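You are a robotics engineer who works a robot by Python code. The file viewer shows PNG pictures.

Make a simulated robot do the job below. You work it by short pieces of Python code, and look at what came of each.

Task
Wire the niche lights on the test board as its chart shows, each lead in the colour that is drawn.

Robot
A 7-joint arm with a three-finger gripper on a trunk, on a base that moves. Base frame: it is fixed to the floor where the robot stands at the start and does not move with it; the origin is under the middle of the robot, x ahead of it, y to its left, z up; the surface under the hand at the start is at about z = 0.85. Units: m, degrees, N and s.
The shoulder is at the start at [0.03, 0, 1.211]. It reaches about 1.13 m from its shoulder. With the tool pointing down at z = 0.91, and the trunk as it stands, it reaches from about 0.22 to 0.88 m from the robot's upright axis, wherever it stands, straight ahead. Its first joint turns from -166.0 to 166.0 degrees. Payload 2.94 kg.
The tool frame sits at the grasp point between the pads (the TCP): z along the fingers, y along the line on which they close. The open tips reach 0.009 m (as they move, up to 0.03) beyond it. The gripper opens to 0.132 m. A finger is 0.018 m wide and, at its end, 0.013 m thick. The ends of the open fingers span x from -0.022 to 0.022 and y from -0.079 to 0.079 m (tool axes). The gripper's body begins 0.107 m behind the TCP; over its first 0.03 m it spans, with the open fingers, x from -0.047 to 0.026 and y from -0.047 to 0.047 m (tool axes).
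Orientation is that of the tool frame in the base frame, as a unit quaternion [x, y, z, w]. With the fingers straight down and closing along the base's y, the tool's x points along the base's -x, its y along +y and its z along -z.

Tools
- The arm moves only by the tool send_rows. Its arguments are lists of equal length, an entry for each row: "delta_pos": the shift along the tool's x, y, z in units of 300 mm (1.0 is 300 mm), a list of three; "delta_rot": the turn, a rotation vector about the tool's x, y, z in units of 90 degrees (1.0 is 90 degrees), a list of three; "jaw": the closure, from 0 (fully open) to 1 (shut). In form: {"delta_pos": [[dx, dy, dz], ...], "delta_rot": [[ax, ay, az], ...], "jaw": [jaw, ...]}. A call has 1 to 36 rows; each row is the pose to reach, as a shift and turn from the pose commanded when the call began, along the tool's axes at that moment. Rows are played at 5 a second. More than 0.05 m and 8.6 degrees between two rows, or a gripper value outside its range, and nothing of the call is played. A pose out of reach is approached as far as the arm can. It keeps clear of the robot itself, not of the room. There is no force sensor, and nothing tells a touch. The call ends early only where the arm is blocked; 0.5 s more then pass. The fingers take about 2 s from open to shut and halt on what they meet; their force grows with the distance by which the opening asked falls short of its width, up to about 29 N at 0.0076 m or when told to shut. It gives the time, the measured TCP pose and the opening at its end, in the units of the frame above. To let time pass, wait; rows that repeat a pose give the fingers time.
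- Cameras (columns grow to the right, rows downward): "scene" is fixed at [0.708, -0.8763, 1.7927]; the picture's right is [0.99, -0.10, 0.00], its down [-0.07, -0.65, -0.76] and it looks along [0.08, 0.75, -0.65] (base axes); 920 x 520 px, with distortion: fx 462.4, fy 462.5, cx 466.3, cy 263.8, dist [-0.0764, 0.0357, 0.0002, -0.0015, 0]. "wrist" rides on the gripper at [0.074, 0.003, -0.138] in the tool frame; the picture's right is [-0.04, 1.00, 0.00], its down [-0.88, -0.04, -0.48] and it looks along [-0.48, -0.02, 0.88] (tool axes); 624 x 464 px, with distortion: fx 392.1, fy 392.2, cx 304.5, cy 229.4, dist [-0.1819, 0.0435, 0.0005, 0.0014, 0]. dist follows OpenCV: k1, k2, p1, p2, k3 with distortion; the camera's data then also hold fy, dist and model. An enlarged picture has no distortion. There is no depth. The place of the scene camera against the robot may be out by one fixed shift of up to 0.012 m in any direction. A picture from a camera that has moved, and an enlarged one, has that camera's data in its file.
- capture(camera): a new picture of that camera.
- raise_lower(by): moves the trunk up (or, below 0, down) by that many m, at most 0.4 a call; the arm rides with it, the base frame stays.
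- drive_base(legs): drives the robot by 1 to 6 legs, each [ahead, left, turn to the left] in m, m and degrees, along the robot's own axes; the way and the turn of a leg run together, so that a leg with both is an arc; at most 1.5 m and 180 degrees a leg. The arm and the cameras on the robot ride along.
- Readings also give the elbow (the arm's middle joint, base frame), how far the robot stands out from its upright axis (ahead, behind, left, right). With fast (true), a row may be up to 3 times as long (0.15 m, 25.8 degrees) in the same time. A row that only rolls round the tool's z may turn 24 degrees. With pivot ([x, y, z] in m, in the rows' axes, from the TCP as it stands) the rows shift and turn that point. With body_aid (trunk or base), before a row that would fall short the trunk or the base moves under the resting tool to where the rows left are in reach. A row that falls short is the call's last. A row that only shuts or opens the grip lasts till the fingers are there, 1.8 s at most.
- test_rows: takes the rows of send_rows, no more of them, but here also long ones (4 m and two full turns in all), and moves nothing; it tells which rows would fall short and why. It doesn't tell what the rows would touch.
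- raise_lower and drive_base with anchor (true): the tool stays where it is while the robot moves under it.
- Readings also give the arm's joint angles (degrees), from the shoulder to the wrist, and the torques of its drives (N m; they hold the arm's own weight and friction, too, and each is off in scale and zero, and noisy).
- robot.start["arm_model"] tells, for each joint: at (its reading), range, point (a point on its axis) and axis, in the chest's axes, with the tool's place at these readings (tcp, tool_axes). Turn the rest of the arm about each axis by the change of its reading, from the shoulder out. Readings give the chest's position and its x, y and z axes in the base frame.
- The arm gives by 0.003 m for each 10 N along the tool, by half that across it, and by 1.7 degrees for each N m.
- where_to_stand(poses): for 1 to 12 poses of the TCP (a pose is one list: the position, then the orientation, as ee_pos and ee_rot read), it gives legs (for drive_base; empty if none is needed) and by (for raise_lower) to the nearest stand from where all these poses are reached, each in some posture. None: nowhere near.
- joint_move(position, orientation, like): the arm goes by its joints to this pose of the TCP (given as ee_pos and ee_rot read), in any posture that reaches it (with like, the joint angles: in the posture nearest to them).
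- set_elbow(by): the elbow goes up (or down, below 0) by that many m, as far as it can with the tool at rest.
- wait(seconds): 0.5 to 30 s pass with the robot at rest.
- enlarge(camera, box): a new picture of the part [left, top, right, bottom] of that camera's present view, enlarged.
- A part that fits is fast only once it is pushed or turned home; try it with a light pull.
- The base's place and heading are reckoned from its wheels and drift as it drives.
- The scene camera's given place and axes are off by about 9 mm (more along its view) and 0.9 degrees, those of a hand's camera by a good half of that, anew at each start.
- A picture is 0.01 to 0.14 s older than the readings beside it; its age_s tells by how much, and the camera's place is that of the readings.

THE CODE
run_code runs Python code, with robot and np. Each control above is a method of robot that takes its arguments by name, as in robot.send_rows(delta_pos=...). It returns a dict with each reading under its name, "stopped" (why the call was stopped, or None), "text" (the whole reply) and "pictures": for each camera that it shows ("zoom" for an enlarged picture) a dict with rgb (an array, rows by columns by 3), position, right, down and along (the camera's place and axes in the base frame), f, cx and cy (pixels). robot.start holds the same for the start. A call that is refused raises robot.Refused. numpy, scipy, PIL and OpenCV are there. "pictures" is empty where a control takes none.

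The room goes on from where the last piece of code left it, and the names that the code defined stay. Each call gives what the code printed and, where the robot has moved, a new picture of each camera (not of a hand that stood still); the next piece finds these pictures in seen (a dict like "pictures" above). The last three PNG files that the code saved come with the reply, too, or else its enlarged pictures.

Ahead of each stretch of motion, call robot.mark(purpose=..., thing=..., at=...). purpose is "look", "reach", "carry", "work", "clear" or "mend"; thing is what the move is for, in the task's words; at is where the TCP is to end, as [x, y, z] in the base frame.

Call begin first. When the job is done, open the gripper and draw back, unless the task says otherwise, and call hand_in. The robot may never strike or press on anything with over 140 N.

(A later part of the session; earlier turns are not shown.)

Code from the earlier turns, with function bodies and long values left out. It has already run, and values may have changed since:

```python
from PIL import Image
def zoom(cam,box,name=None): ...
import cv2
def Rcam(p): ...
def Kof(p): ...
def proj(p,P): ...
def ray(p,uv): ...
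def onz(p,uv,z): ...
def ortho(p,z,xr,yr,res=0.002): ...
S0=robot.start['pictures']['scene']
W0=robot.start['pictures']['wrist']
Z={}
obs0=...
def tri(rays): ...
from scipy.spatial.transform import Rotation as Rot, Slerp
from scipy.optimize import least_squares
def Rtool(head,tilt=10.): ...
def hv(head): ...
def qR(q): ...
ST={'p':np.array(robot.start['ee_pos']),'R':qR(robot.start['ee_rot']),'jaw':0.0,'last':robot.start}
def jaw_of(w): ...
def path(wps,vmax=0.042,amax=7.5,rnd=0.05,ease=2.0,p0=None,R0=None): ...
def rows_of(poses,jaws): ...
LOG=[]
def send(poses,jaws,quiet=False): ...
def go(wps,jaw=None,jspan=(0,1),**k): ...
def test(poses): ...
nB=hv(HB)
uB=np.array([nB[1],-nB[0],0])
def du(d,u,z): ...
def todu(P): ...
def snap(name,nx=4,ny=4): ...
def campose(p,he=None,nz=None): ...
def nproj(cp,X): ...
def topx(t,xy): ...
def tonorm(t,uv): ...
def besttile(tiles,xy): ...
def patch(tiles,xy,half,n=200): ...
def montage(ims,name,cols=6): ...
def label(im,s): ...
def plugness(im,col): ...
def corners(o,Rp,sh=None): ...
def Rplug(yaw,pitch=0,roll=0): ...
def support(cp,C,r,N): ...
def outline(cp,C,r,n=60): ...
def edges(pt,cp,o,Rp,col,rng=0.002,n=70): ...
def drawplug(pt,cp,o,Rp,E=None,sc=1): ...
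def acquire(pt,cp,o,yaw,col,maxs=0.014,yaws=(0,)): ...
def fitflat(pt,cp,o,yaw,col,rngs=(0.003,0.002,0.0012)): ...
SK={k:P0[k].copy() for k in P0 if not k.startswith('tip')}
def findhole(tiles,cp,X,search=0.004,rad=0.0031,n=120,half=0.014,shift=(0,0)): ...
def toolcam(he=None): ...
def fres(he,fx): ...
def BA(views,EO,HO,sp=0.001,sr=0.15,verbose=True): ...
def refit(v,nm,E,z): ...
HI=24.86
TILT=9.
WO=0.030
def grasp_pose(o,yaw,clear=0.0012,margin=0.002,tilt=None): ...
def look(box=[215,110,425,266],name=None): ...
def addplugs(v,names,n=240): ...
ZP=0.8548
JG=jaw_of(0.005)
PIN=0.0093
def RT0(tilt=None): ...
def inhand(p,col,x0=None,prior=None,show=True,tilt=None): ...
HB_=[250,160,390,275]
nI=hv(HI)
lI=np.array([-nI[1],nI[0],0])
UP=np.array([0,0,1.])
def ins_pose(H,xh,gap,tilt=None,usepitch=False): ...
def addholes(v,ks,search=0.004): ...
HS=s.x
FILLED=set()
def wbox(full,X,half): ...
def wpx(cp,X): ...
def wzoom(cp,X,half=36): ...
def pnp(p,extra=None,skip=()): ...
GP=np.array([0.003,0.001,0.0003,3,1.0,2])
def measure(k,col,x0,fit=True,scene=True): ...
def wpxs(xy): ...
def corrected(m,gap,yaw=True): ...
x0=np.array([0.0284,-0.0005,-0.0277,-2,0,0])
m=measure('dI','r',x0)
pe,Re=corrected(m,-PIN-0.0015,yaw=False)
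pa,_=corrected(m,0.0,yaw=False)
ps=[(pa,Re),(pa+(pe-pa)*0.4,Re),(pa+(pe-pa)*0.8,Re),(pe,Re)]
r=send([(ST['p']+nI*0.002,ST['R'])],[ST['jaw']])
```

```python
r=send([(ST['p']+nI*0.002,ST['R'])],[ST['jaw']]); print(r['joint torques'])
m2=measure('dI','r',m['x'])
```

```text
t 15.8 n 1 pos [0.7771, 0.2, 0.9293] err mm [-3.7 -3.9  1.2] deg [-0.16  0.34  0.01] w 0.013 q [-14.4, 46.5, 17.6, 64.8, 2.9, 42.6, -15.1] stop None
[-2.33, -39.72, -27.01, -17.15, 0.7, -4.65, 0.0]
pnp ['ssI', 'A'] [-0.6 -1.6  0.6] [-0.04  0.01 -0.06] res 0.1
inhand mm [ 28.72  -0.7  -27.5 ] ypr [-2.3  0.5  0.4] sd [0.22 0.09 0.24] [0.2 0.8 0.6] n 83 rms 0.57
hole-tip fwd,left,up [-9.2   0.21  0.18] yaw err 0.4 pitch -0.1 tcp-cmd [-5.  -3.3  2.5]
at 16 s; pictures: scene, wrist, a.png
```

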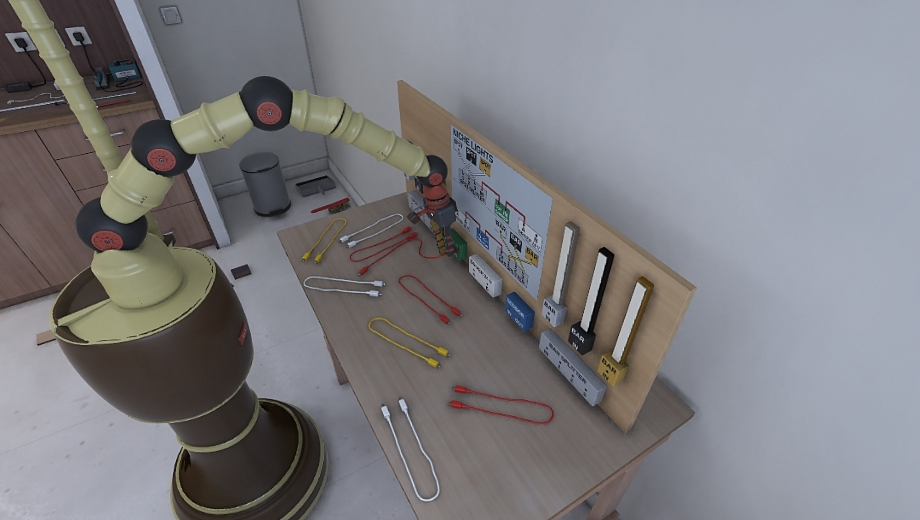

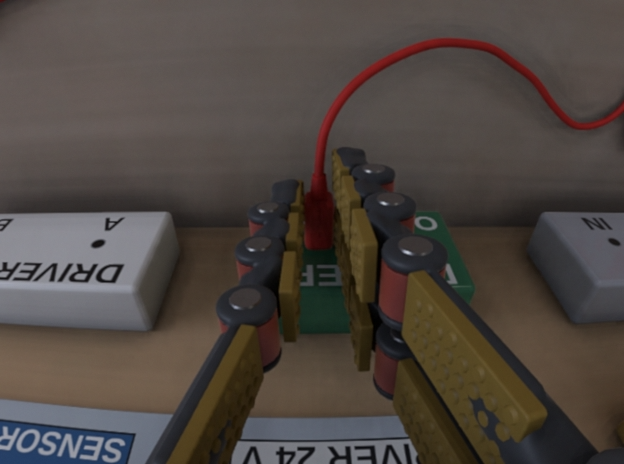

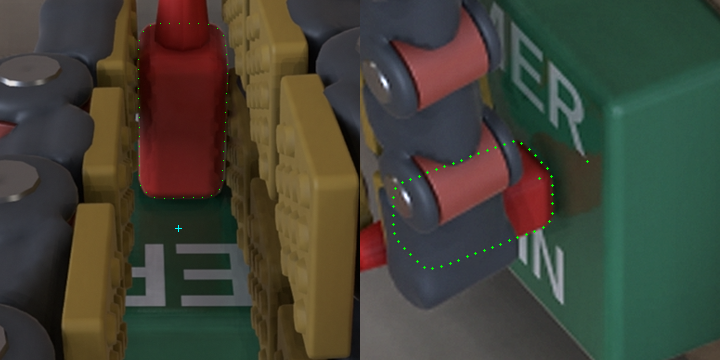

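```python
robot.mark(purpose='work',thing='red lead in DIMMER IN, light pull',at=(ST['p']-nI*0.007).tolist())
p0=ST['p'].copy()
r=send([(p0-nI*0.004,ST['R']),(p0-nI*0.007,ST['R'])],[ST['jaw']]*2); print(r['joint torques'])
m2=measure('dI','r',m['x'])
```

```text
t 16.4 n 2 pos [0.777, 0.2, 0.929] err mm [ 2.5 -1.   0.9] deg [0.   0.15 0.01] w 0.013 q [-14.3, 45.7, 18.0, 65.6, 3.2, 41.8, -15.3] stop None
[-0.35, -38.46, -24.29, -12.93, 0.28, -0.78, 0.03]
pnp ['ssI', 'A'] [ 0.1 -0.2  0.4] [ 0.02 -0.01 -0.03] res 0.0
inhand mm [ 28.75  -0.71 -27.48] ypr [-2.4  0.4  0.4] sd [0.22 0.09 0.25] [0.2 0.8 0.6] n 84 rms 0.6
hole-tip fwd,left,up [-9.23  0.19  0.24] yaw err 0.2 pitch 0.3 tcp-cmd [ 1.1 -0.4  2.1]
at 16 s; pictures: scene, wrist, a.png
```

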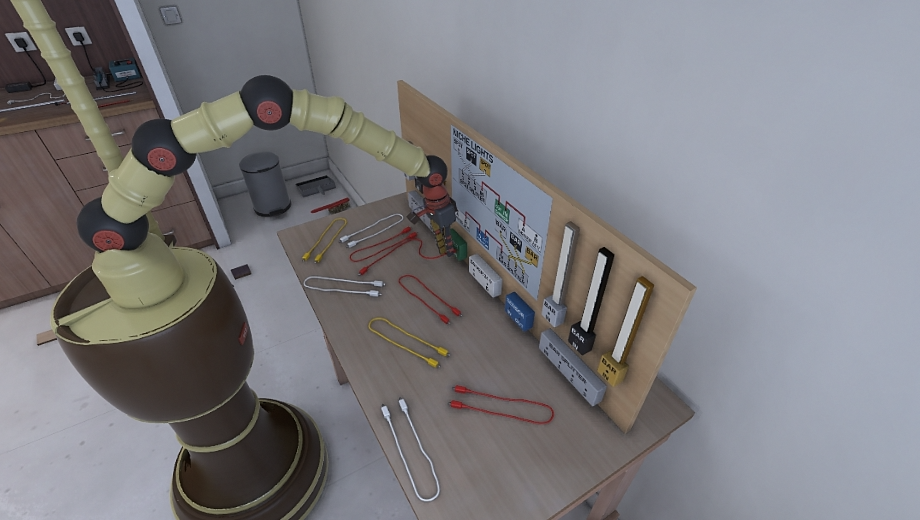

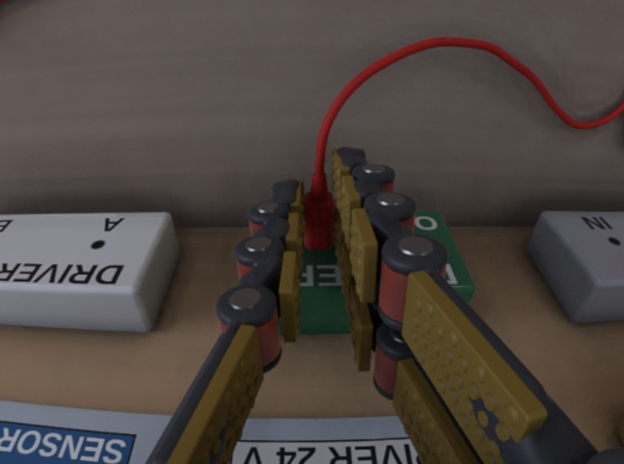

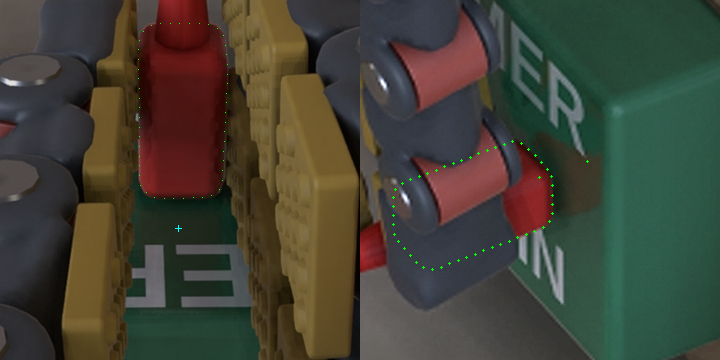

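```python
r=send([(p0-nI*0.009,ST['R'])],[ST['jaw']]); print(r['joint torques'])
m2=measure('dI','r',m['x'],scene=False)
Z['t']=zoom('scene',[325,205,465,295],'b.png')
```

```text
t 16.8 n 1 pos [0.7768, 0.1998, 0.9288] err mm [ 4.1 -0.4  0.7] deg [ 0.23 -0.28  0.04] w 0.013 q [-14.2, 45.1, 18.2, 66.2, 3.5, 41.0, -15.7] stop None
[0.2, -38.3, -22.92, -11.07, 0.11, 0.78, 0.01]
pnp ['ssI', 'A'] [-0.8 -0.3  0.3] [-0.02  0.01  0.04] res 0.1
inhand mm [ 28.71  -0.7  -27.41] ypr [-2.4  0.4  0.4] sd [0.24 0.09 0.25] [0.2 1.  0.8] n 84 rms 0.61
hole-tip fwd,left,up [-9.05  0.11  0.11] yaw err 0.2 pitch 0.7 tcp-cmd [2.6 0.3 1.9]
at 17 s; pictures: scene, wrist, a.png, b.png
```

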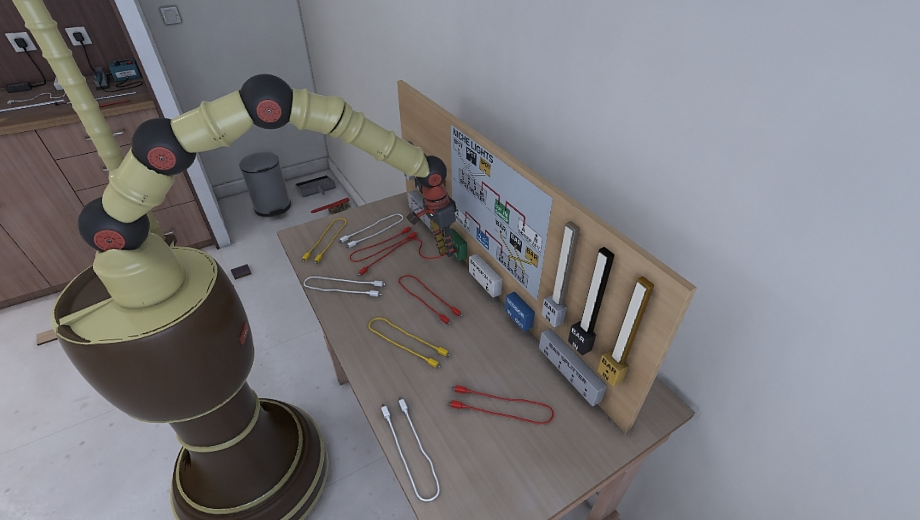

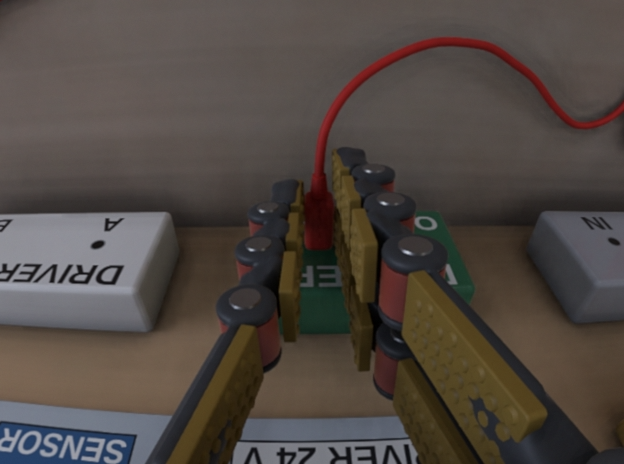

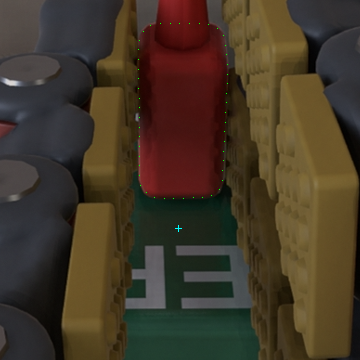

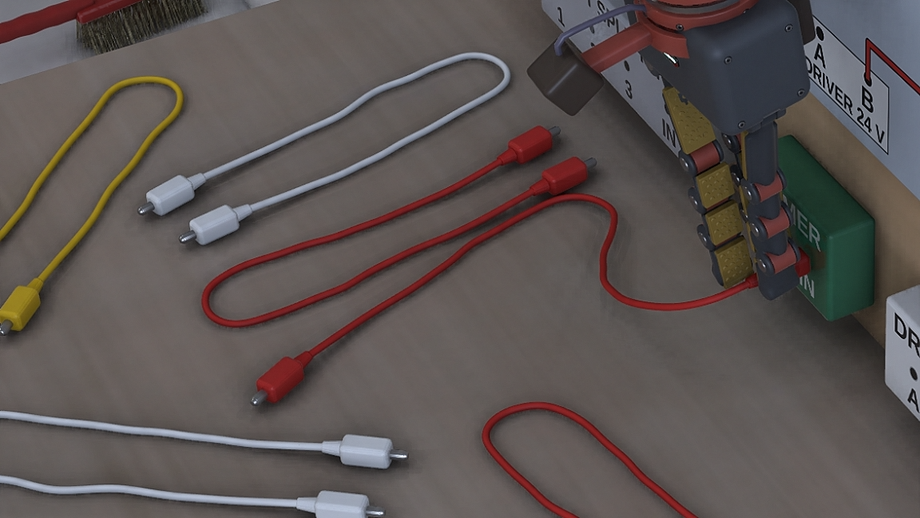

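```python
FILLED.add('dI')
def scam(): return campose(S0,HS)
def hitz(cp,xy,z):
    d=cp[1]@np.r_[xy,1]; return cp[0]+d*(z-cp[0][2])/d[2]
def locate(g,tip,rear,col,name='c.png'):
    cs=scam(); a=hitz(cs,tonorm(g,tip),ZP); b=hitz(cs,tonorm(g,rear),ZP); yaw=np.degrees(np.arctan2(*(a-b)[1::-1])); o=a-hv(yaw)*PIN
    xy,z=nproj(cs,o-hv(yaw)*0.012); c=wpxs(xy[0]); gg=robot.enlarge(camera='scene',box=[int(c[0]-40),int(c[1]-22),int(c[0]+40),int(c[1]+22)])['pictures']['zoom']
    pt=patch([gg],xy[0],0.034/z[0],200); o,yaw=acquire(pt,cs,o,yaw,col,maxs=0.004,yaws=(-6,0,6)); o,yaw,E,e=fitflat(pt,cs,o,yaw,col,(0.002,0.0012))
    print('scene plug',o.round(4),'du',todu(o).round(3),'yaw %.1f'%yaw,'e %.2f'%e)
    if name: Image.fromarray(drawplug(pt,cs,o,Rplug(yaw),E)).save(name)
    return o,yaw
def wrap(a): return (a+180)%360-180
def head_now():
    y=ST['R'][:,1]; return np.degrees(np.arctan2(-y[0],y[1]))
def unwrap_head(h,p):
    az=np.degrees(np.arctan2(p[1]-BASE[1],p[0]-BASE[0])); return az+wrap(h-az)
BASE=np.array([0.,0.])
def turnpath(pts,h0,h1,f0=0.,f1=1.,tilt0=None,tilt1=None,p0=None):
    """waypoints with the heading spread along the way (no shortest-way flips)"""
    P=np.array([ST['p'] if p0 is None else p0]+list(pts)); s=np.r_[0,np.cumsum(np.linalg.norm(np.diff(P,axis=0),axis=1))]; s/=s[-1]
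    t0=TILT if tilt0 is None else tilt0; t1=TILT if tilt1 is None else tilt1; out=[]
    F=lambda x:np.clip((x-f0)/(f1-f0),0,1)
    for i in range(1,len(P)):
        k=int(abs(h1-h0)*(F(s[i])-F(s[i-1]))//120)+1
        for j in range(1,k+1):
            x=s[i-1]+(s[i]-s[i-1])*j/k; out.append((P[i-1]+(P[i]-P[i-1])*j/k,Rtool(h0+(h1-h0)*F(x),t0+(t1-t0)*F(x))))
    return out
def leave_poses(o,yaw,hover=0.024,zc=0.97,back=0.05,tilt=None,via=()):
    pg,Rg=grasp_pose(o,yaw,tilt=tilt); ph=pg+UP*hover; p0=ST['p']+nI*0.002
    h0=unwrap_head(head_now(),p0); h1=unwrap_head(yaw,ph)
    a=p0+UP*0.022-nI*0.006; b=p0-nI*back; b[2]=max(zc,p0[2]+0.035); c=ph.copy(); c[2]=max(ph[2]+0.035,min(zc,b[2]))
    c[:2]+=(b-c)[:2]/np.linalg.norm((b-c)[:2])*0.015
    w=[(a,ST['R'])]+turnpath([b]+list(via)+[c],h0,h1,f0=0.1,p0=a,tilt1=tilt)+[(ph,Rg)]
    return p0,path(w,p0=p0,rnd=0.035)
o,yaw=locate(Z['t'],(254,403),(298,364),'r')
p0,ps=leave_poses(o,yaw); print(len(ps)); test(ps[:36])
```

```text
scene plug [0.5118 0.1901 0.8548] du [0.544 0.046 0.855] yaw -127.8 e 0.02
25
every row is in reach
at 17 s; pictures: scene, wrist, c.png
```

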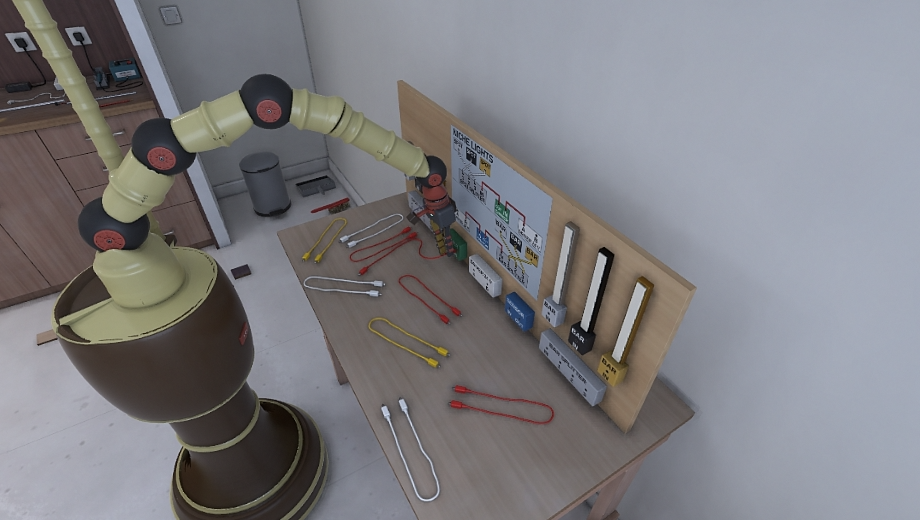

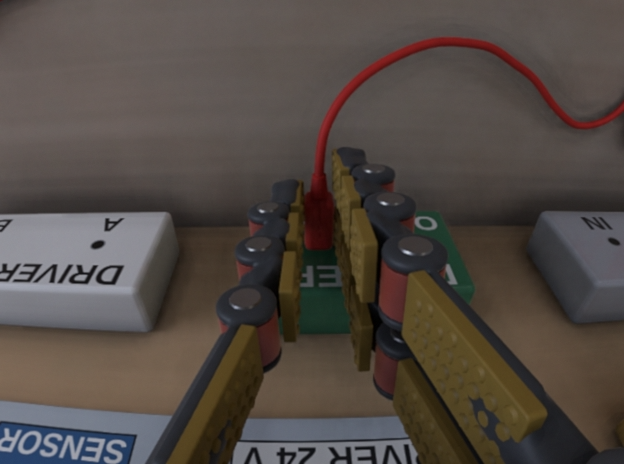

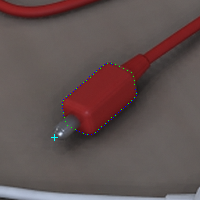

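```python
HP=np.array([[x,y,z] for x in(-0.022,0.022) for y in(-0.03,0.03) for z in (0.03,)]+[[x,y,0.01] for x in(-0.025,0.025) for y in(-0.033,0.033)]+[[x,y,z] for x in(-0.027,0.027) for y in(-0.047,0.047) for z in(-0.107,-0.17)]
  +[[-0.047,y,z] for y in(-0.017,0.017) for z in(-0.122,-0.165)]+[[x,y,z] for x in(0.06,0.105) for y in(-0.02,0.02) for z in(-0.125,-0.175)]+[[0.055*np.cos(a),0.055*np.sin(a),-0.272] for a in np.arange(12)*np.pi/6])
def clearance(ps):
    c=[];t=[]
    for p,R in ps:
        X=p+HP@R.T; q=todu(X); c.append((0.817-0.0069*q[:,1]-q[:,0]).min()); t.append(X[:,2].min()-0.8486)
    print('face clearance mm',np.round(np.array(c)*1e3).astype(int).tolist(),'table',round(min(t)*1e3,1))
def release(p0,what):
    robot.mark(purpose='clear',thing=what,at=p0.tolist())
    return send([(p0,ST['R']),(p0,ST['R'])],[ST['jaw'],jaw_of(WO)])
def hoverfit(o,yaw,col,tilt=None,box=[215,110,425,266],maxs=0.007):
    p=look(box); cp=campose(p); tc=toolcam(); Rt=cp[1]@tc[1].T; pt_=cp[0]-Rt@tc[0]
    xy,z=nproj(cp,o-hv(yaw)*0.012); pt=patch([p],xy[0],0.034/z[0],380)
    o2,y2=acquire(pt,cp,o,yaw,col,maxs=maxs,yaws=(-6,-3,0,3,6)); o2,y2,E,e=fitflat(pt,cp,o2,y2,col,(0.0015,0.001))
    # free fit: depth from the plug's size, roll
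    def res(x):
        C,r=corners(x[:3],Rplug(*x[3:])); ee=((E[0]*E[1]).sum(1)-support(cp,C,r,E[1]))*z[0]/0.0001
        return np.r_[np.sign(ee)*np.sqrt(np.log1p(ee*ee))*0.7,(x[2]-ZP)/0.002,x[4]/1.5,x[5]/5]
    s=least_squares(res,np.r_[o2,y2,0,0],x_scale=[1e-3]*3+[1]*3)
    print('wrist plug',o2.round(4),'yaw %.1f e %.2f'%(y2,e),'moved',((o2-o)*1e3).round(1),'| free dz %.1f ypr'%((s.x[2]-ZP)*1e3),s.x[3:].round(1),'| tcp-cmd',((pt_-ST['p'])*1e3).round(1))
    Image.fromarray(drawplug(pt,cp,o2,Rplug(y2),E)).save('a.png')
    return dict(o=o2,yaw=y2,tcp=pt_,Rt=Rt,free=s.x,cp=cp,E=E,p=p)
clearance(ps)
release(p0,'red lead in DIMMER IN')
robot.mark(purpose='reach',thing='red lead, plug for DRIVER A',at=grasp_pose(o,yaw)[0].tolist())
r=send(ps,[ST['jaw']]*len(ps))
hf=hoverfit(o,yaw,'r')
```

```text
face clearance mm [4, 17, 31, 45, 51, 57, 64, 71, 78, 84, 91, 99, 107, 109, 112, 117, 119, 116, 111, 108, 106, 105, 114, 120, 122] table 24.9
t 17.9 n 2 pos [0.7749, 0.199, 0.9299] err mm [ 0.4 -2.   1.8] deg [ 0.18 -0.04 -0.1 ] w 0.0301 q [-14.2, 45.2, 18.2, 66.2, 3.4, 41.1, -15.6] stop None
t 23.5 n 25 pos [0.5289, 0.2142, 0.9089] err mm [-0.3  1.7  2.3] deg [ 0.12 -0.14 -0.24] w 0.0301 q [-25.1, 26.4, 30.5, 89.4, -6.1, 41.5, 157.9] stop None
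wrist plug [0.5118 0.1902 0.8548] yaw -127.7 e 0.03 moved [-0.   0.1  0. ] | free dz 0.6 ypr [-127.7   -0.2   -1. ] | tcp-cmd [-0.1  0.2  1.9]
at 23 s; pictures: scene, wrist, a.png
```

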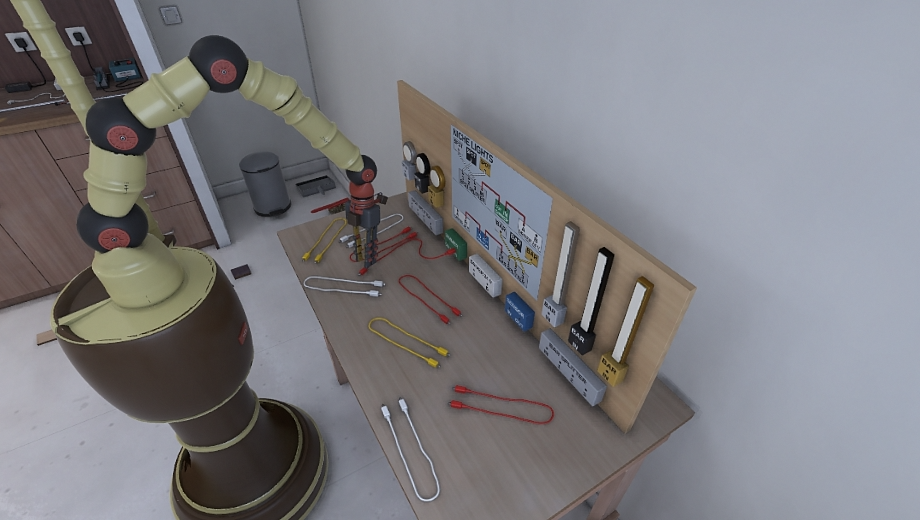

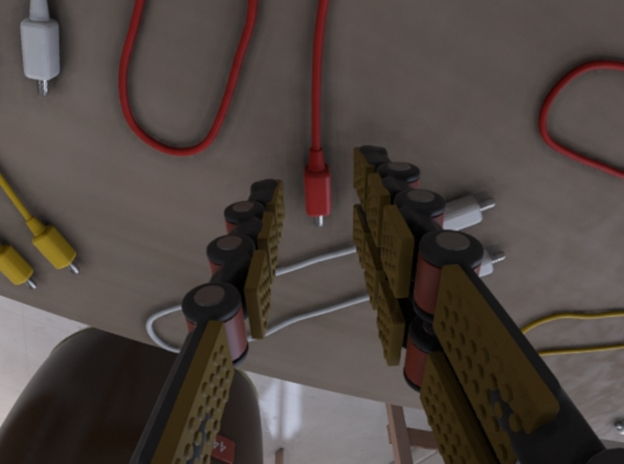

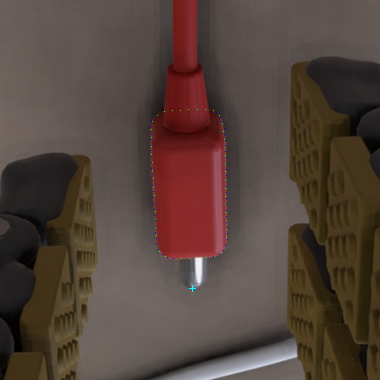

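```python
def grip(hf,col,tilt=None):
    pg,Rg=grasp_pose(hf['o'],hf['yaw'],tilt=tilt)
    dz=0.5*(ST['last']['ee_pos'][2]-hf['tcp'][2])*0.6-0.4*(hf['free'][2]-ZP-0.0006)   # blend of the height estimates
    tcp=hf['tcp']+UP*dz; o=hitz((hf['cp'][0]+UP*dz,hf['cp'][1]),nproj(hf['cp'],hf['o'])[0][0],ZP)
    pg,Rg=grasp_pose(o,hf['yaw'],tilt=tilt); pg=pg+(ST['p']-tcp)
    ps=path([(pg,Rg)],ease=2.5); n=len(ps)
    r=send(ps+[(pg,Rg)],[ST['jaw']]*n+[JG])
    p=look(HB_); x,im=inhand(p,col,[0.0284,-0.0004,-0.0276,-1,0,0],prior=np.array([0.003,0.001,0.001,3,1.5,2]),tilt=tilt)
    x[0]+=0.0003; x[2]-=0.0003
    Image.fromarray(im).save('b.png')
    assert 0.011<r['gripper_width']<0.015, 'odd width'
    return x
def carry_poses(k,x,gap=0.006,lift=0.06,via=(),zb=0.0015,tilt=None,app=0.05):
    x=np.array(x); x[3]=x[3]-0.5; pi_,Ri=ins_pose(SK[k],x,gap,tilt=tilt); pi_=pi_-UP*zb
    h0=unwrap_head(head_now(),ST['p']); a=ST['p']+UP*0.02; b=ST['p']+UP*lift; c=pi_-nI*app+UP*0.006
    b[:2]+=(c-b)[:2]/np.linalg.norm((c-b)[:2])*0.02
    w=[(a,ST['R'])]+turnpath([b]+list(via)+[c],h0,HI-x[3],p0=a,tilt0=tilt,tilt1=tilt)+[(pi_,Ri)]
    return path(w,rnd=0.03)
xh=grip(hf,'r')
ps=carry_poses('A',xh); clearance(ps)
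robot.mark(purpose='carry',thing='red lead, plug for DRIVER A',at=ps[-1][0].tolist())
r=send(ps,[JG]*len(ps))
m=measure('A','r',xh)
```

```text
t 25.0 n 3 pos [0.5292, 0.2121, 0.8839] err mm [-0.  -0.3  3.3] deg [ 0.07 -0.03 -0.27] w 0.0132 q [-25.0, 28.8, 31.4, 88.3, -6.4, 39.4, 158.3] stop None
inhand mm [ 27.79  -0.22 -26.48] ypr [-0.7  0.   0.4] sd [0.34 0.05 0.35] [0.1 1.2 0.5] n 85 rms 0.57
face clearance mm [122, 123, 127, 132, 138, 143, 147, 146, 142, 139, 136, 131, 123, 117, 111, 105, 98, 91, 85, 80, 75, 70, 55, 26, 16] table 9.1
t 30.5 n 25 pos [0.8065, 0.0957, 0.9293] err mm [-0.9 -1.2  1.1] deg [-0.05 -0.07 -0.26] w 0.0132 q [-6.0, 47.4, 16.9, 63.8, 4.6, 43.0, -23.0] stop None
pnp ['dO', 'A', 'B'] [ 0.4 -1.2 -0.3] [ 0.03  0.03 -0.01] res 0.6
inhand mm [ 28.    -0.44 -26.94] ypr [-1.4 -0.2  0.7] sd [0.25 0.06 0.25] [0.2 0.9 0.6] n 82 rms 0.54
hole-tip fwd,left,up [6.99 0.86 0.48] yaw err -0.4 pitch -0.0 tcp-cmd [-0.8 -0.8  1.1]
at 30 s; pictures: scene, wrist, b.png, a.png
```

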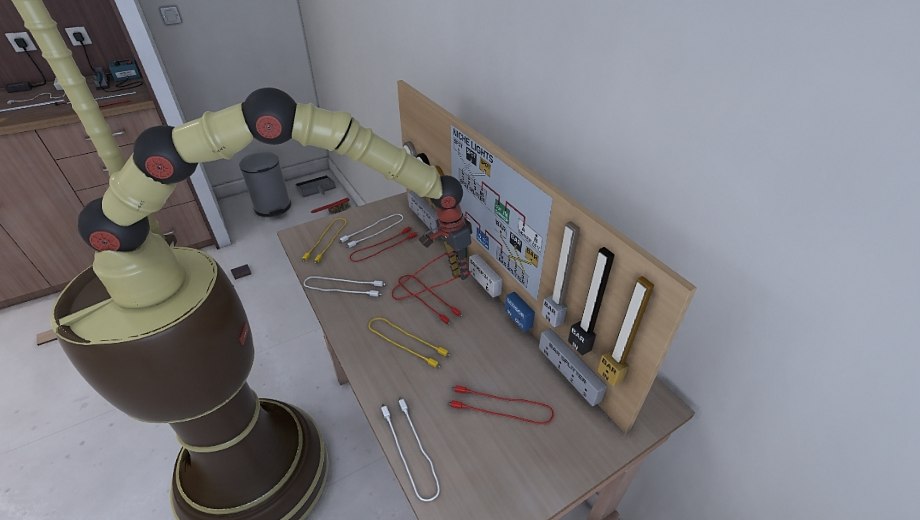

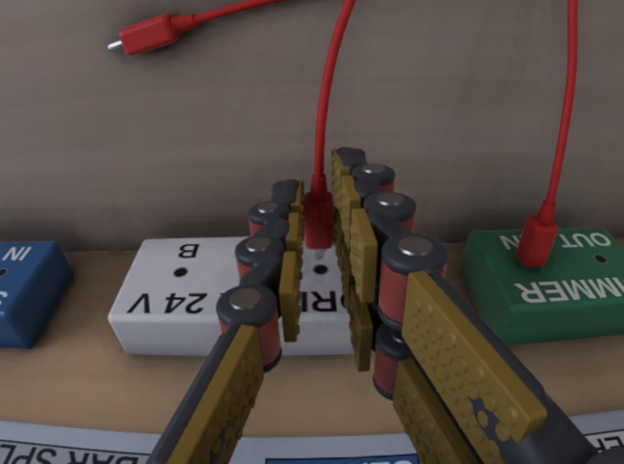

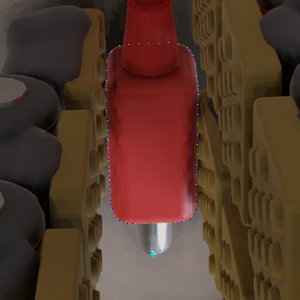

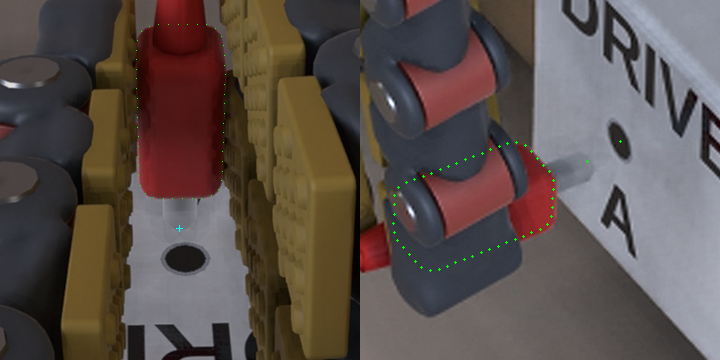

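```python
def plug_in(k,col,m,what,over=0.0055,pull=0.0088):
    robot.mark(purpose='work',thing=what,at=corrected(m,-PIN)[0].tolist())
    P=lambda g:corrected(m,g); g0=m['e'][0]
    gs=[max(0.002,min(0.004,g0-0.002)),0.0,-0.004,-0.009,-PIN-over+0.002,-PIN-over]
    r=send([P(g) for g in gs],[JG]*len(gs)); tq=r['joint torques']; lag=(ST['p']-np.array(r['ee_pos']))@nI
    print('push torques',tq,'lag mm %.1f'%(lag*1e3))
    m1=measure(k,col,m['x'],scene=False)
    if m1['e'][0]>-0.0086:
        print('NOT HOME'); return m1
    r=send([P(-PIN-over+pull*0.55),P(-PIN-over+pull)],[JG]*2); print('pull torques',r['joint torques'])
    m2=measure(k,col,m['x'])
    if m2['e'][0]<-0.0084: FILLED.add(k); print(k,'HOLDS')
    return m2
m2=plug_in('A','r',m,'red lead, plug into DRIVER A')
Z['t']=zoom('scene',[325,205,485,325],'b.png')
```

```text
t 31.8 n 6 pos [0.8204, 0.1024, 0.9301] err mm [-6.5 -4.2  1.4] deg [-0.19  0.83 -0.06] w 0.0132 q [-6.4, 51.3, 14.7, 59.1, 4.0, 47.0, -22.6] stop None
push torques [-1.96, -41.93, -29.21, -18.18, 0.67, -4.12, 0.06] lag mm 7.7
pnp ['dO', 'B'] [-1.1 -0.2 -0.8] [-0.03  0.05  0.04] res 0.1
inhand mm [ 28.33  -0.59 -26.76] ypr [-1.9 -0.   0.2] sd [0.26 0.06 0.26] [0.2 0.9 0.6] n 85 rms 0.58
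hole-tip fwd,left,up [-8.79  0.09 -0.08] yaw err -0.3 pitch -0.9 tcp-cmd [-6.  -3.3  1.7]
t 32.5 n 2 pos [0.8269, 0.1043, 0.9302] err mm [-11.6  -8.3   1. ] deg [-0.28  1.97  0.14] w 0.0132 q [-6.6, 54.5, 13.1, 55.6, 3.8, 50.6, -22.7] stop None
pull torques [-6.77, -43.73, -34.28, -27.09, 2.28, -10.39, 0.2]
pnp ['dO', 'B'] [-1.2 -0.5  0.3] [ 0.02  0.05 -0.01] res 0.1
inhand mm [ 26.06  -0.53 -26.85] ypr [-1.9 -0.2 -0.2] sd [0.25 0.05 0.26] [0.2 0.9 0.5] n 81 rms 0.59
hole-tip fwd,left,up [-9.56 -0.02  0.76] yaw err 0.4 pitch -2.2 tcp-cmd [-14.1  -8.2   1.1]
A HOLDS
at 32 s; pictures: scene, wrist, a.png, b.png
```

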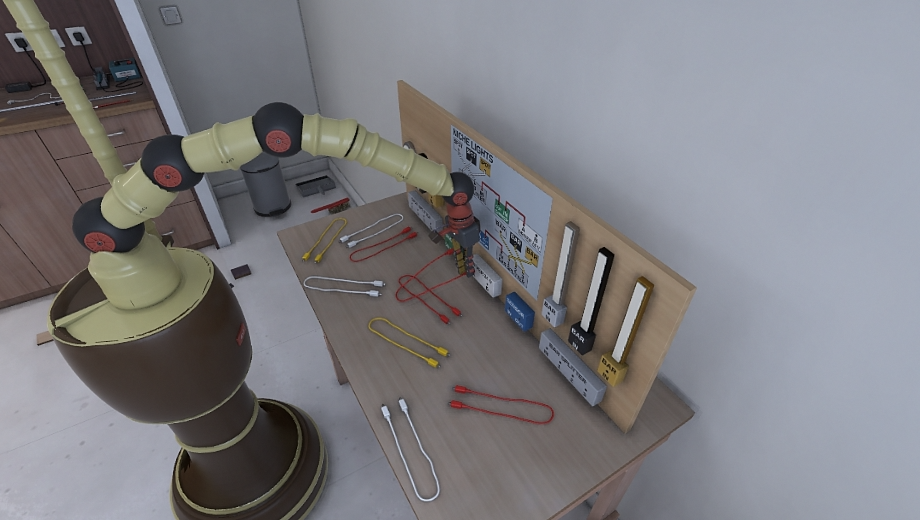

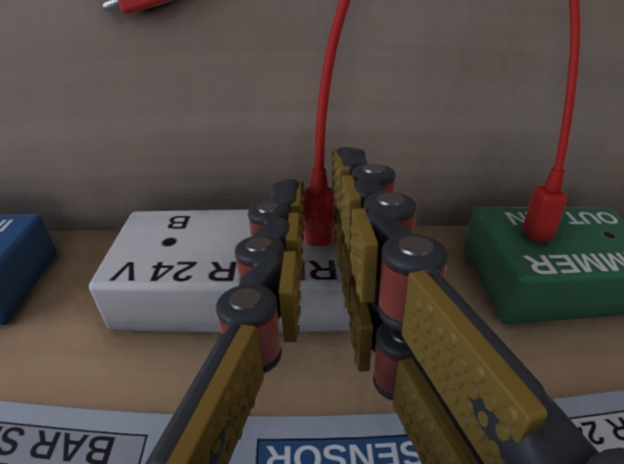

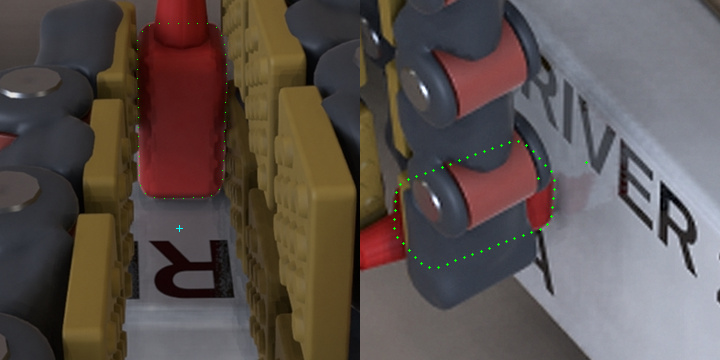

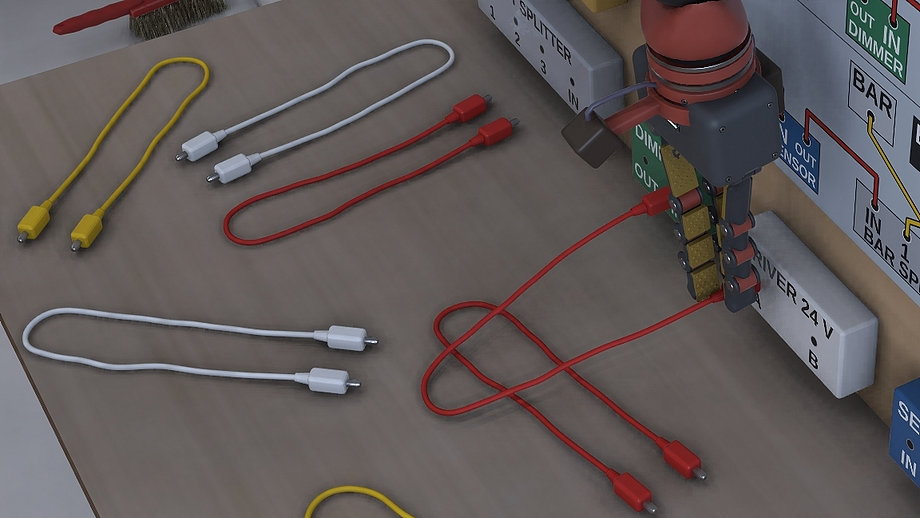

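```python
def plug_in(k,col,m,what,over=0.006,pull=0.0092):
    robot.mark(purpose='work',thing=what,at=corrected(m,-PIN)[0].tolist())
    g0=m['e'][0]
    gs=[max(0.002,min(0.004,g0-0.002)),0.0,-0.004,-0.009,-PIN-over+0.002,-PIN-over]
    push=[corrected(m,g) for g in gs]; back=[corrected(m,-PIN-over+pull*f) for f in (0.55,1)]
    r=send(push,[JG]*len(gs)); tq=r['joint torques']; lag=(ST['p']-np.array(r['ee_pos']))@nI
    print('push torques',tq,'lag mm %.1f'%(lag*1e3))
    m1=measure(k,col,m['x'],scene=False)
    if m1['e'][0]>-0.0085:
        print('NOT HOME'); return m1
    r=send(back,[JG]*2); print('pull torques',r['joint torques'])
    m2=measure(k,col,m['x'])
    if m2['e'][0]<-0.0083: FILLED.add(k); print(k,'HOLDS')
    return m2
robot.mark(purpose='work',thing='red lead in DRIVER A, light pull',at=(ST['p']-nI*0.019).tolist())
p0=ST['p'].copy(); R0=ST['R']
r=send([(p0-nI*0.008,R0),(p0-nI*0.015,R0),(p0-nI*0.0185,R0)],[JG]*3); print(r['joint torques'])
m2=measure('A','r',m2['x'])
o,yaw=locate(Z['t'],(518,122),(478,141),'r')
```

```text
t 33.3 n 3 pos [0.8237, 0.1051, 0.9291] err mm [ 2.   0.3 -0.1] deg [ 0.09 -0.06  0.12] w 0.0132 q [-6.3, 50.5, 15.3, 59.9, 4.6, 45.5, -23.6] stop None
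[0.37, -37.89, -24.16, -13.27, 0.25, -0.49, 0.01]
pnp ['dO', 'B'] [-0.4 -0.7  0.7] [ 0.06  0.03 -0.09] res 0.1
inhand mm [ 25.94  -0.56 -26.75] ypr [-2.  -0.4 -0.3] sd [0.26 0.04 0.27] [0.2 1.  0.5] n 83 rms 0.59
hole-tip fwd,left,up [-9.25  0.03  0.49] yaw err 0.1 pitch -0.4 tcp-cmd [ 1.5 -0.7  0.1]
scene plug [0.6846 0.371  0.8548] du [ 0.777 -0.044  0.855] yaw 34.1 e 0.06
at 33 s; pictures: scene, wrist, a.png, c.png
```

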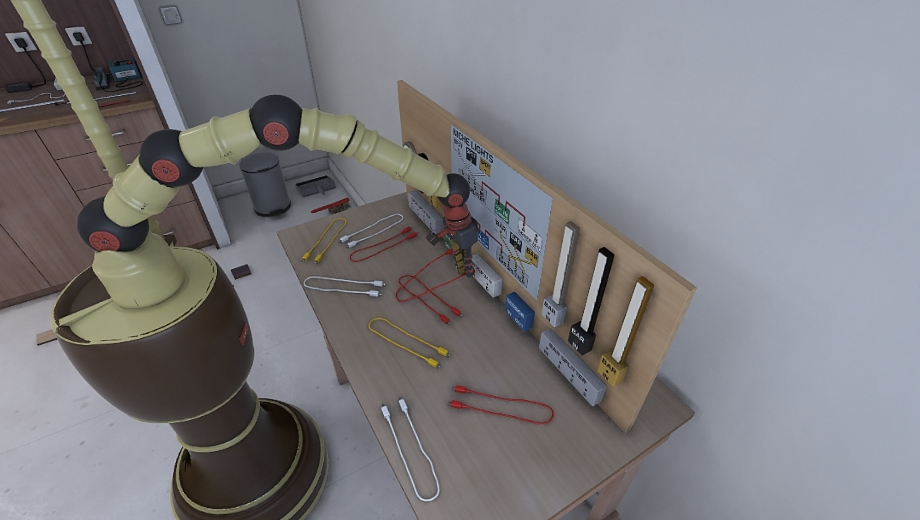

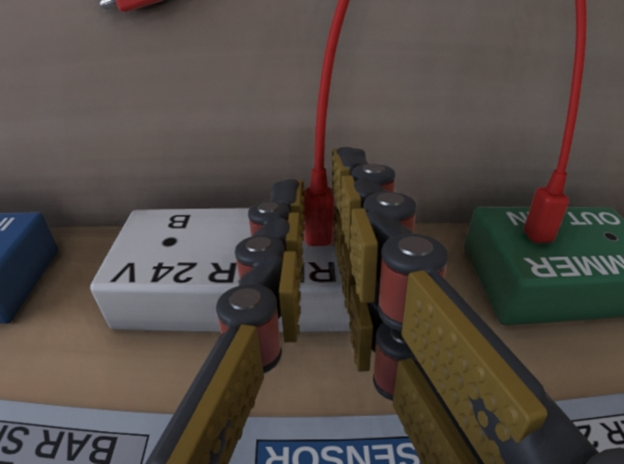

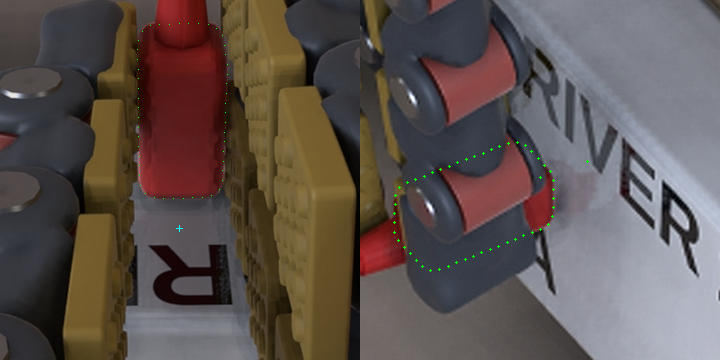

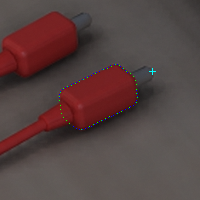

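```python
r=send([(ST['p']-nI*0.0018,ST['R'])],[JG]); print(r['joint torques'])
m2=measure('A','r',m2['x'],scene=False); assert m2['e'][0]<-0.0085
def next_plug(o,yaw,col,frm,to,tilt=None,**k):
    p0,ps=leave_poses(o,yaw,tilt=tilt,**k); clearance(ps)
    release(p0,frm)
    robot.mark(purpose='reach',thing=to,at=grasp_pose(o,yaw,tilt=tilt)[0].tolist())
    send(ps,[ST['jaw']]*len(ps))
    return hoverfit(o,yaw,col)
hf=next_plug(o,yaw,'r','red lead in DRIVER A','second red lead, plug for DIMMER OUT')
```

```text
t 33.7 n 1 pos [0.8234, 0.1051, 0.9289] err mm [ 3.4  1.  -0.3] deg [ 0.17 -0.4   0.12] w 0.0132 q [-6.3, 49.7, 15.7, 60.8, 4.7, 44.6, -23.8] stop None
[0.45, -40.51, -23.07, -10.36, -0.12, 1.56, 0.02]
pnp ['dO', 'B'] [-0.9  0.3  0.8] [0.02 0.02 0.06] res 0.1
inhand mm [ 25.87  -0.56 -26.69] ypr [-2.  -0.6 -0.1] sd [0.25 0.04 0.27] [0.2 1.  0.5] n 77 rms 0.55
hole-tip fwd,left,up [-9.07  0.04  0.43] yaw err 0.1 pitch -0.2 tcp-cmd [ 2.9  0.  -0.1]
face clearance mm [2, 22, 48, 47, 45, 43, 41, 40, 38, 37, 37, 37] table 24.9
t 35.1 n 2 pos [0.8224, 0.1032, 0.9307] err mm [ 0.5 -1.7  1.5] deg [ 0.07  0.06 -0.01] w 0.03 q [-6.3, 50.1, 15.4, 60.3, 4.7, 45.5, -23.7] stop None
t 37.9 n 12 pos [0.6613, 0.3554, 0.908] err mm [0.2 0.3 1.4] deg [-0.11 -0.03 -0.08] w 0.03 q [-29.1, 39.7, 23.1, 73.8, 1.2, 34.1, -6.0] stop None
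wrist plug [0.685  0.3706 0.8548] yaw 34.0 e 0.07 moved [ 0.4 -0.4  0. ] | free dz 0.9 ypr [34.1  0.  -0.6] | tcp-cmd [-0.2 -0.5  0.3]
at 38 s; pictures: scene, wrist, a.png
```

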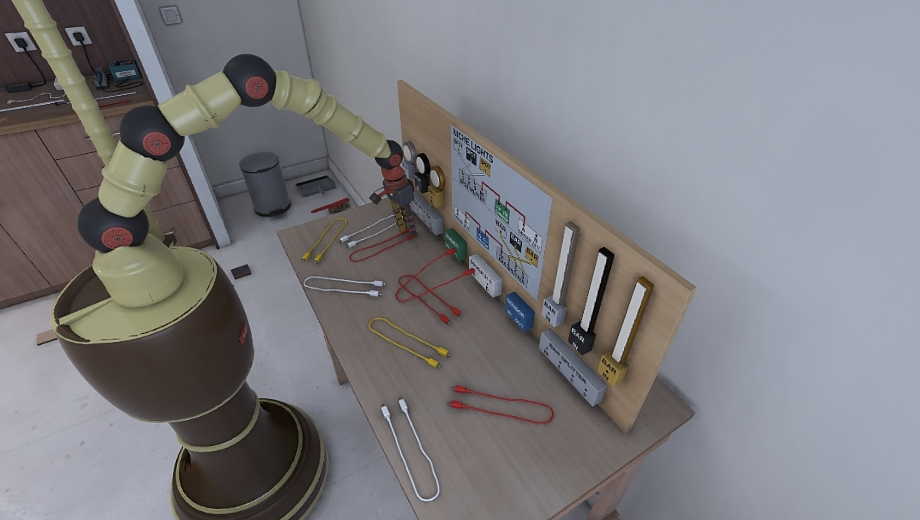

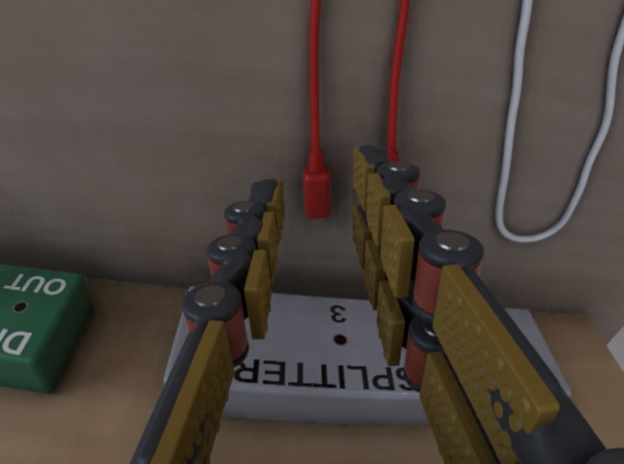

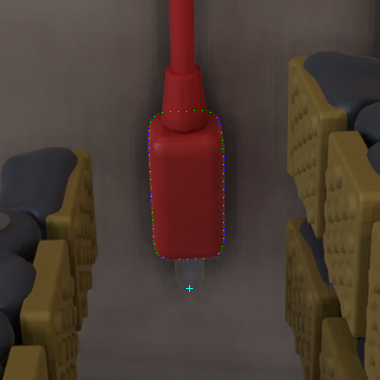

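```python
def hitface(cp,xy):
    d=cp[1]@np.r_[xy,1]; n=nB+0.0069*uB; return cp[0]+d*(0.817-cp[0]@n)/(d@n)
for k in ['ss1','ss2','ss3','ssI','spS','spK','spG']:
    a,u,v=obs0[k][0]; X=hitface(scam(),tonorm(Z[a],(u,v))); print(k,todu(X).round(4),todu(SK[k]).round(4))
u3=todu(SK['ss3']); ug=todu(SK['spG'])
for k,u,z in [('ss2',u3[1]-0.045,u3[2]),('ss1',u3[1]-0.09,u3[2]),('spK',ug[1]-0.095,ug[2]),('spS',ug[1]-0.19,ug[2])]: SK[k]=du(0.817-0.0069*u,u,z)
xh=grip(hf,'r')
ps=carry_poses('dO',xh,lift=0.05,app=0.03); clearance(ps)
robot.mark(purpose='carry',thing='second red lead, plug for DIMMER OUT',at=ps[-1][0].tolist())
r=send(ps,[JG]*len(ps))
m=measure('dO','r',xh)
```

```text
ss1 [ 0.818  -0.1493  0.9029] [ 0.809 -0.155  0.911]
ss2 [ 0.8177 -0.1039  0.9032] [ 0.809 -0.11   0.911]
ss3 [ 0.8174 -0.0582  0.9033] [ 0.8174 -0.0586  0.9031]
ssI [ 0.8171 -0.0088  0.9024] [ 0.8171 -0.0087  0.9031]
spS [ 0.8183 -0.1843  1.0129] [ 0.809 -0.19   1.022]
spK [ 0.8176 -0.089   1.0135] [ 0.809 -0.095  1.022]
spG [0.817  0.0063 1.0133] [0.817  0.0063 1.0129]
t 39.7 n 3 pos [0.6633, 0.3535, 0.8847] err mm [ 1.4 -1.8  2.6] deg [-0.14  0.08  0.03] w 0.0131 q [-29.0, 41.8, 23.7, 72.6, 1.3, 32.7, -6.1] stop None
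inhand mm [ 26.65  -0.29 -26.5 ] ypr [-1.1 -0.7  0.6] sd [0.27 0.08 0.32] [0.2 0.9 0.5] n 86 rms 0.54
face clearance mm [36, 37, 39, 42, 44, 24, 14] table 10.6
t 41.6 n 7 pos [0.7441, 0.2331, 0.9304] err mm [-0.7 -2.   2. ] deg [ 0.12  0.08 -0.12] w 0.0131 q [-17.5, 41.7, 20.8, 69.2, 2.3, 39.2, -10.5] stop None
pnp ['ssI', 'dO', 'ss3'] [-0.7 -1.  -0.1] [ 0.01  0.05 -0.05] res 0.3
inhand mm [ 27.05  -0.33 -26.96] ypr [-1.1 -0.4  0.6] sd [0.24 0.05 0.25] [0.2 0.9 0.7] n 82 rms 0.59
hole-tip fwd,left,up [ 7.87  1.42 -0.11] yaw err 0.5 pitch -0.6 tcp-cmd [-1.1 -2.1  1.9]
at 42 s; pictures: scene, wrist, b.png, a.png
```

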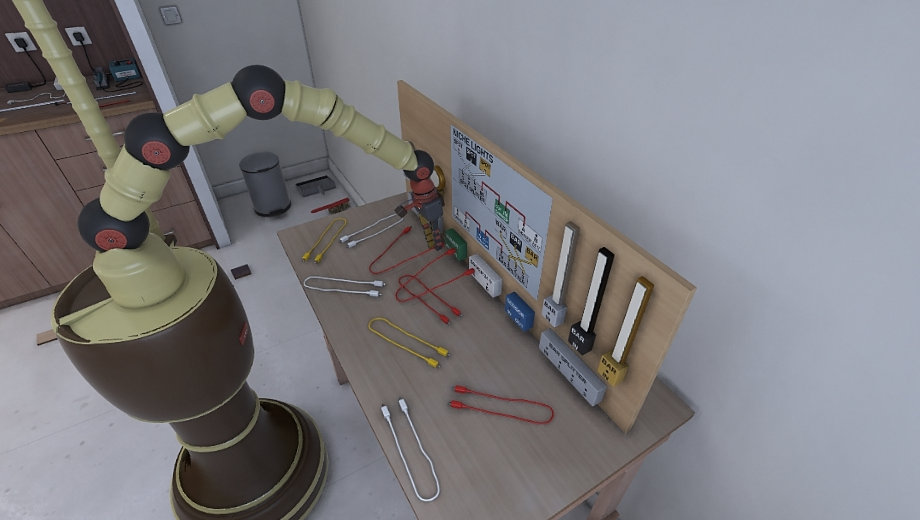

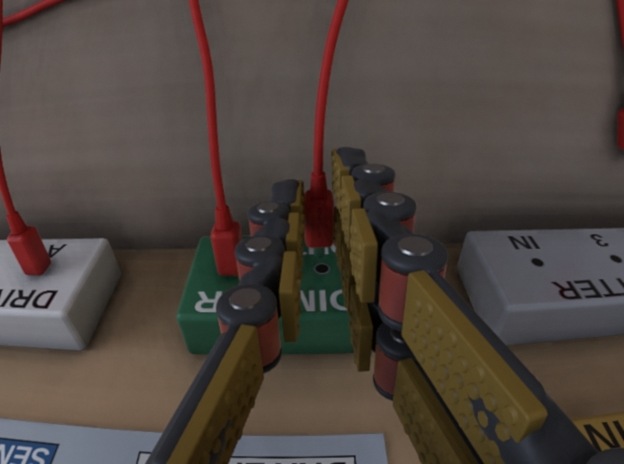

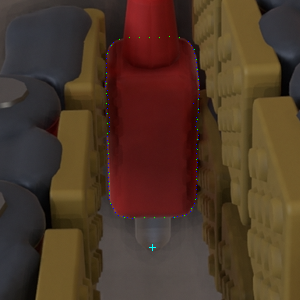

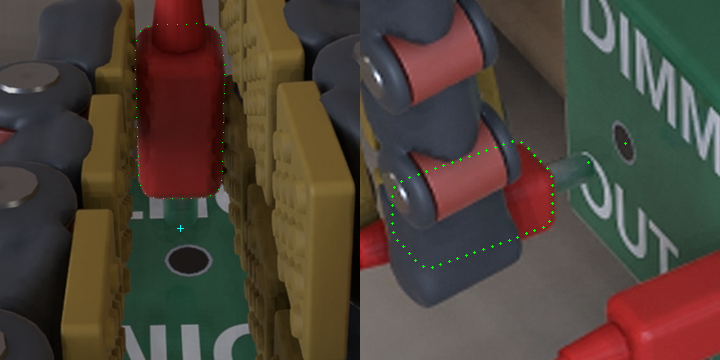

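```python
_gp=grasp_pose
def grasp_pose(o,yaw,clear=0.0012,margin=0.0027,tilt=None): return _gp(o,yaw,clear,margin,tilt)
m2=plug_in('dO','r',m,'second red lead, plug into DIMMER OUT')
Z['t']=zoom('scene',[325,205,465,295],'b.png')
```

```text
t 42.9 n 6 pos [0.7579, 0.2425, 0.9294] err mm [-7.2 -3.9  1.1] deg [-0.64  0.97 -0.15] w 0.0131 q [-18.0, 45.8, 18.7, 64.5, 1.4, 42.9, -8.8] stop None
push torques [-1.48, -40.12, -29.81, -20.55, 0.7, -5.96, 0.04] lag mm 8.2
pnp ['ssI'] [-0.3 -0.2 -0.3] [-0.02  0.01  0.01] res 0.0
inhand mm [ 27.46  -0.52 -26.78] ypr [-1.9 -0.3  0.6] sd [0.27 0.06 0.28] [0.2 0.9 0.7] n 85 rms 0.7
hole-tip fwd,left,up [-9.69 -0.5   1.68] yaw err -0.9 pitch -1.4 tcp-cmd [-6.6 -3.5  0.6]
t 43.7 n 2 pos [0.7575, 0.242, 0.9289] err mm [ 0.8 -0.6  0.6] deg [0.02 0.05 0.12] w 0.0131 q [-17.8, 44.2, 19.6, 66.1, 2.1, 40.9, -9.7] stop None
pull torques [1.27, -39.25, -24.13, -12.83, 0.0, -1.03, 0.14]
pnp ['ssI'] [-0.5 -0.6 -0.9] [-0.05  0.03  0.01] res 0.1
inhand mm [ 27.51  -0.49 -26.81] ypr [-1.9 -0.1  0.7] sd [0.25 0.06 0.27] [0.2 1.  0.6] n 85 rms 0.69
hole-tip fwd,left,up [-9.69 -0.53  1.59] yaw err -0.6 pitch -0.3 tcp-cmd [ 1.4 -0.1  0.1]
dO HOLDS
at 44 s; pictures: scene, wrist, a.png, b.png
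```

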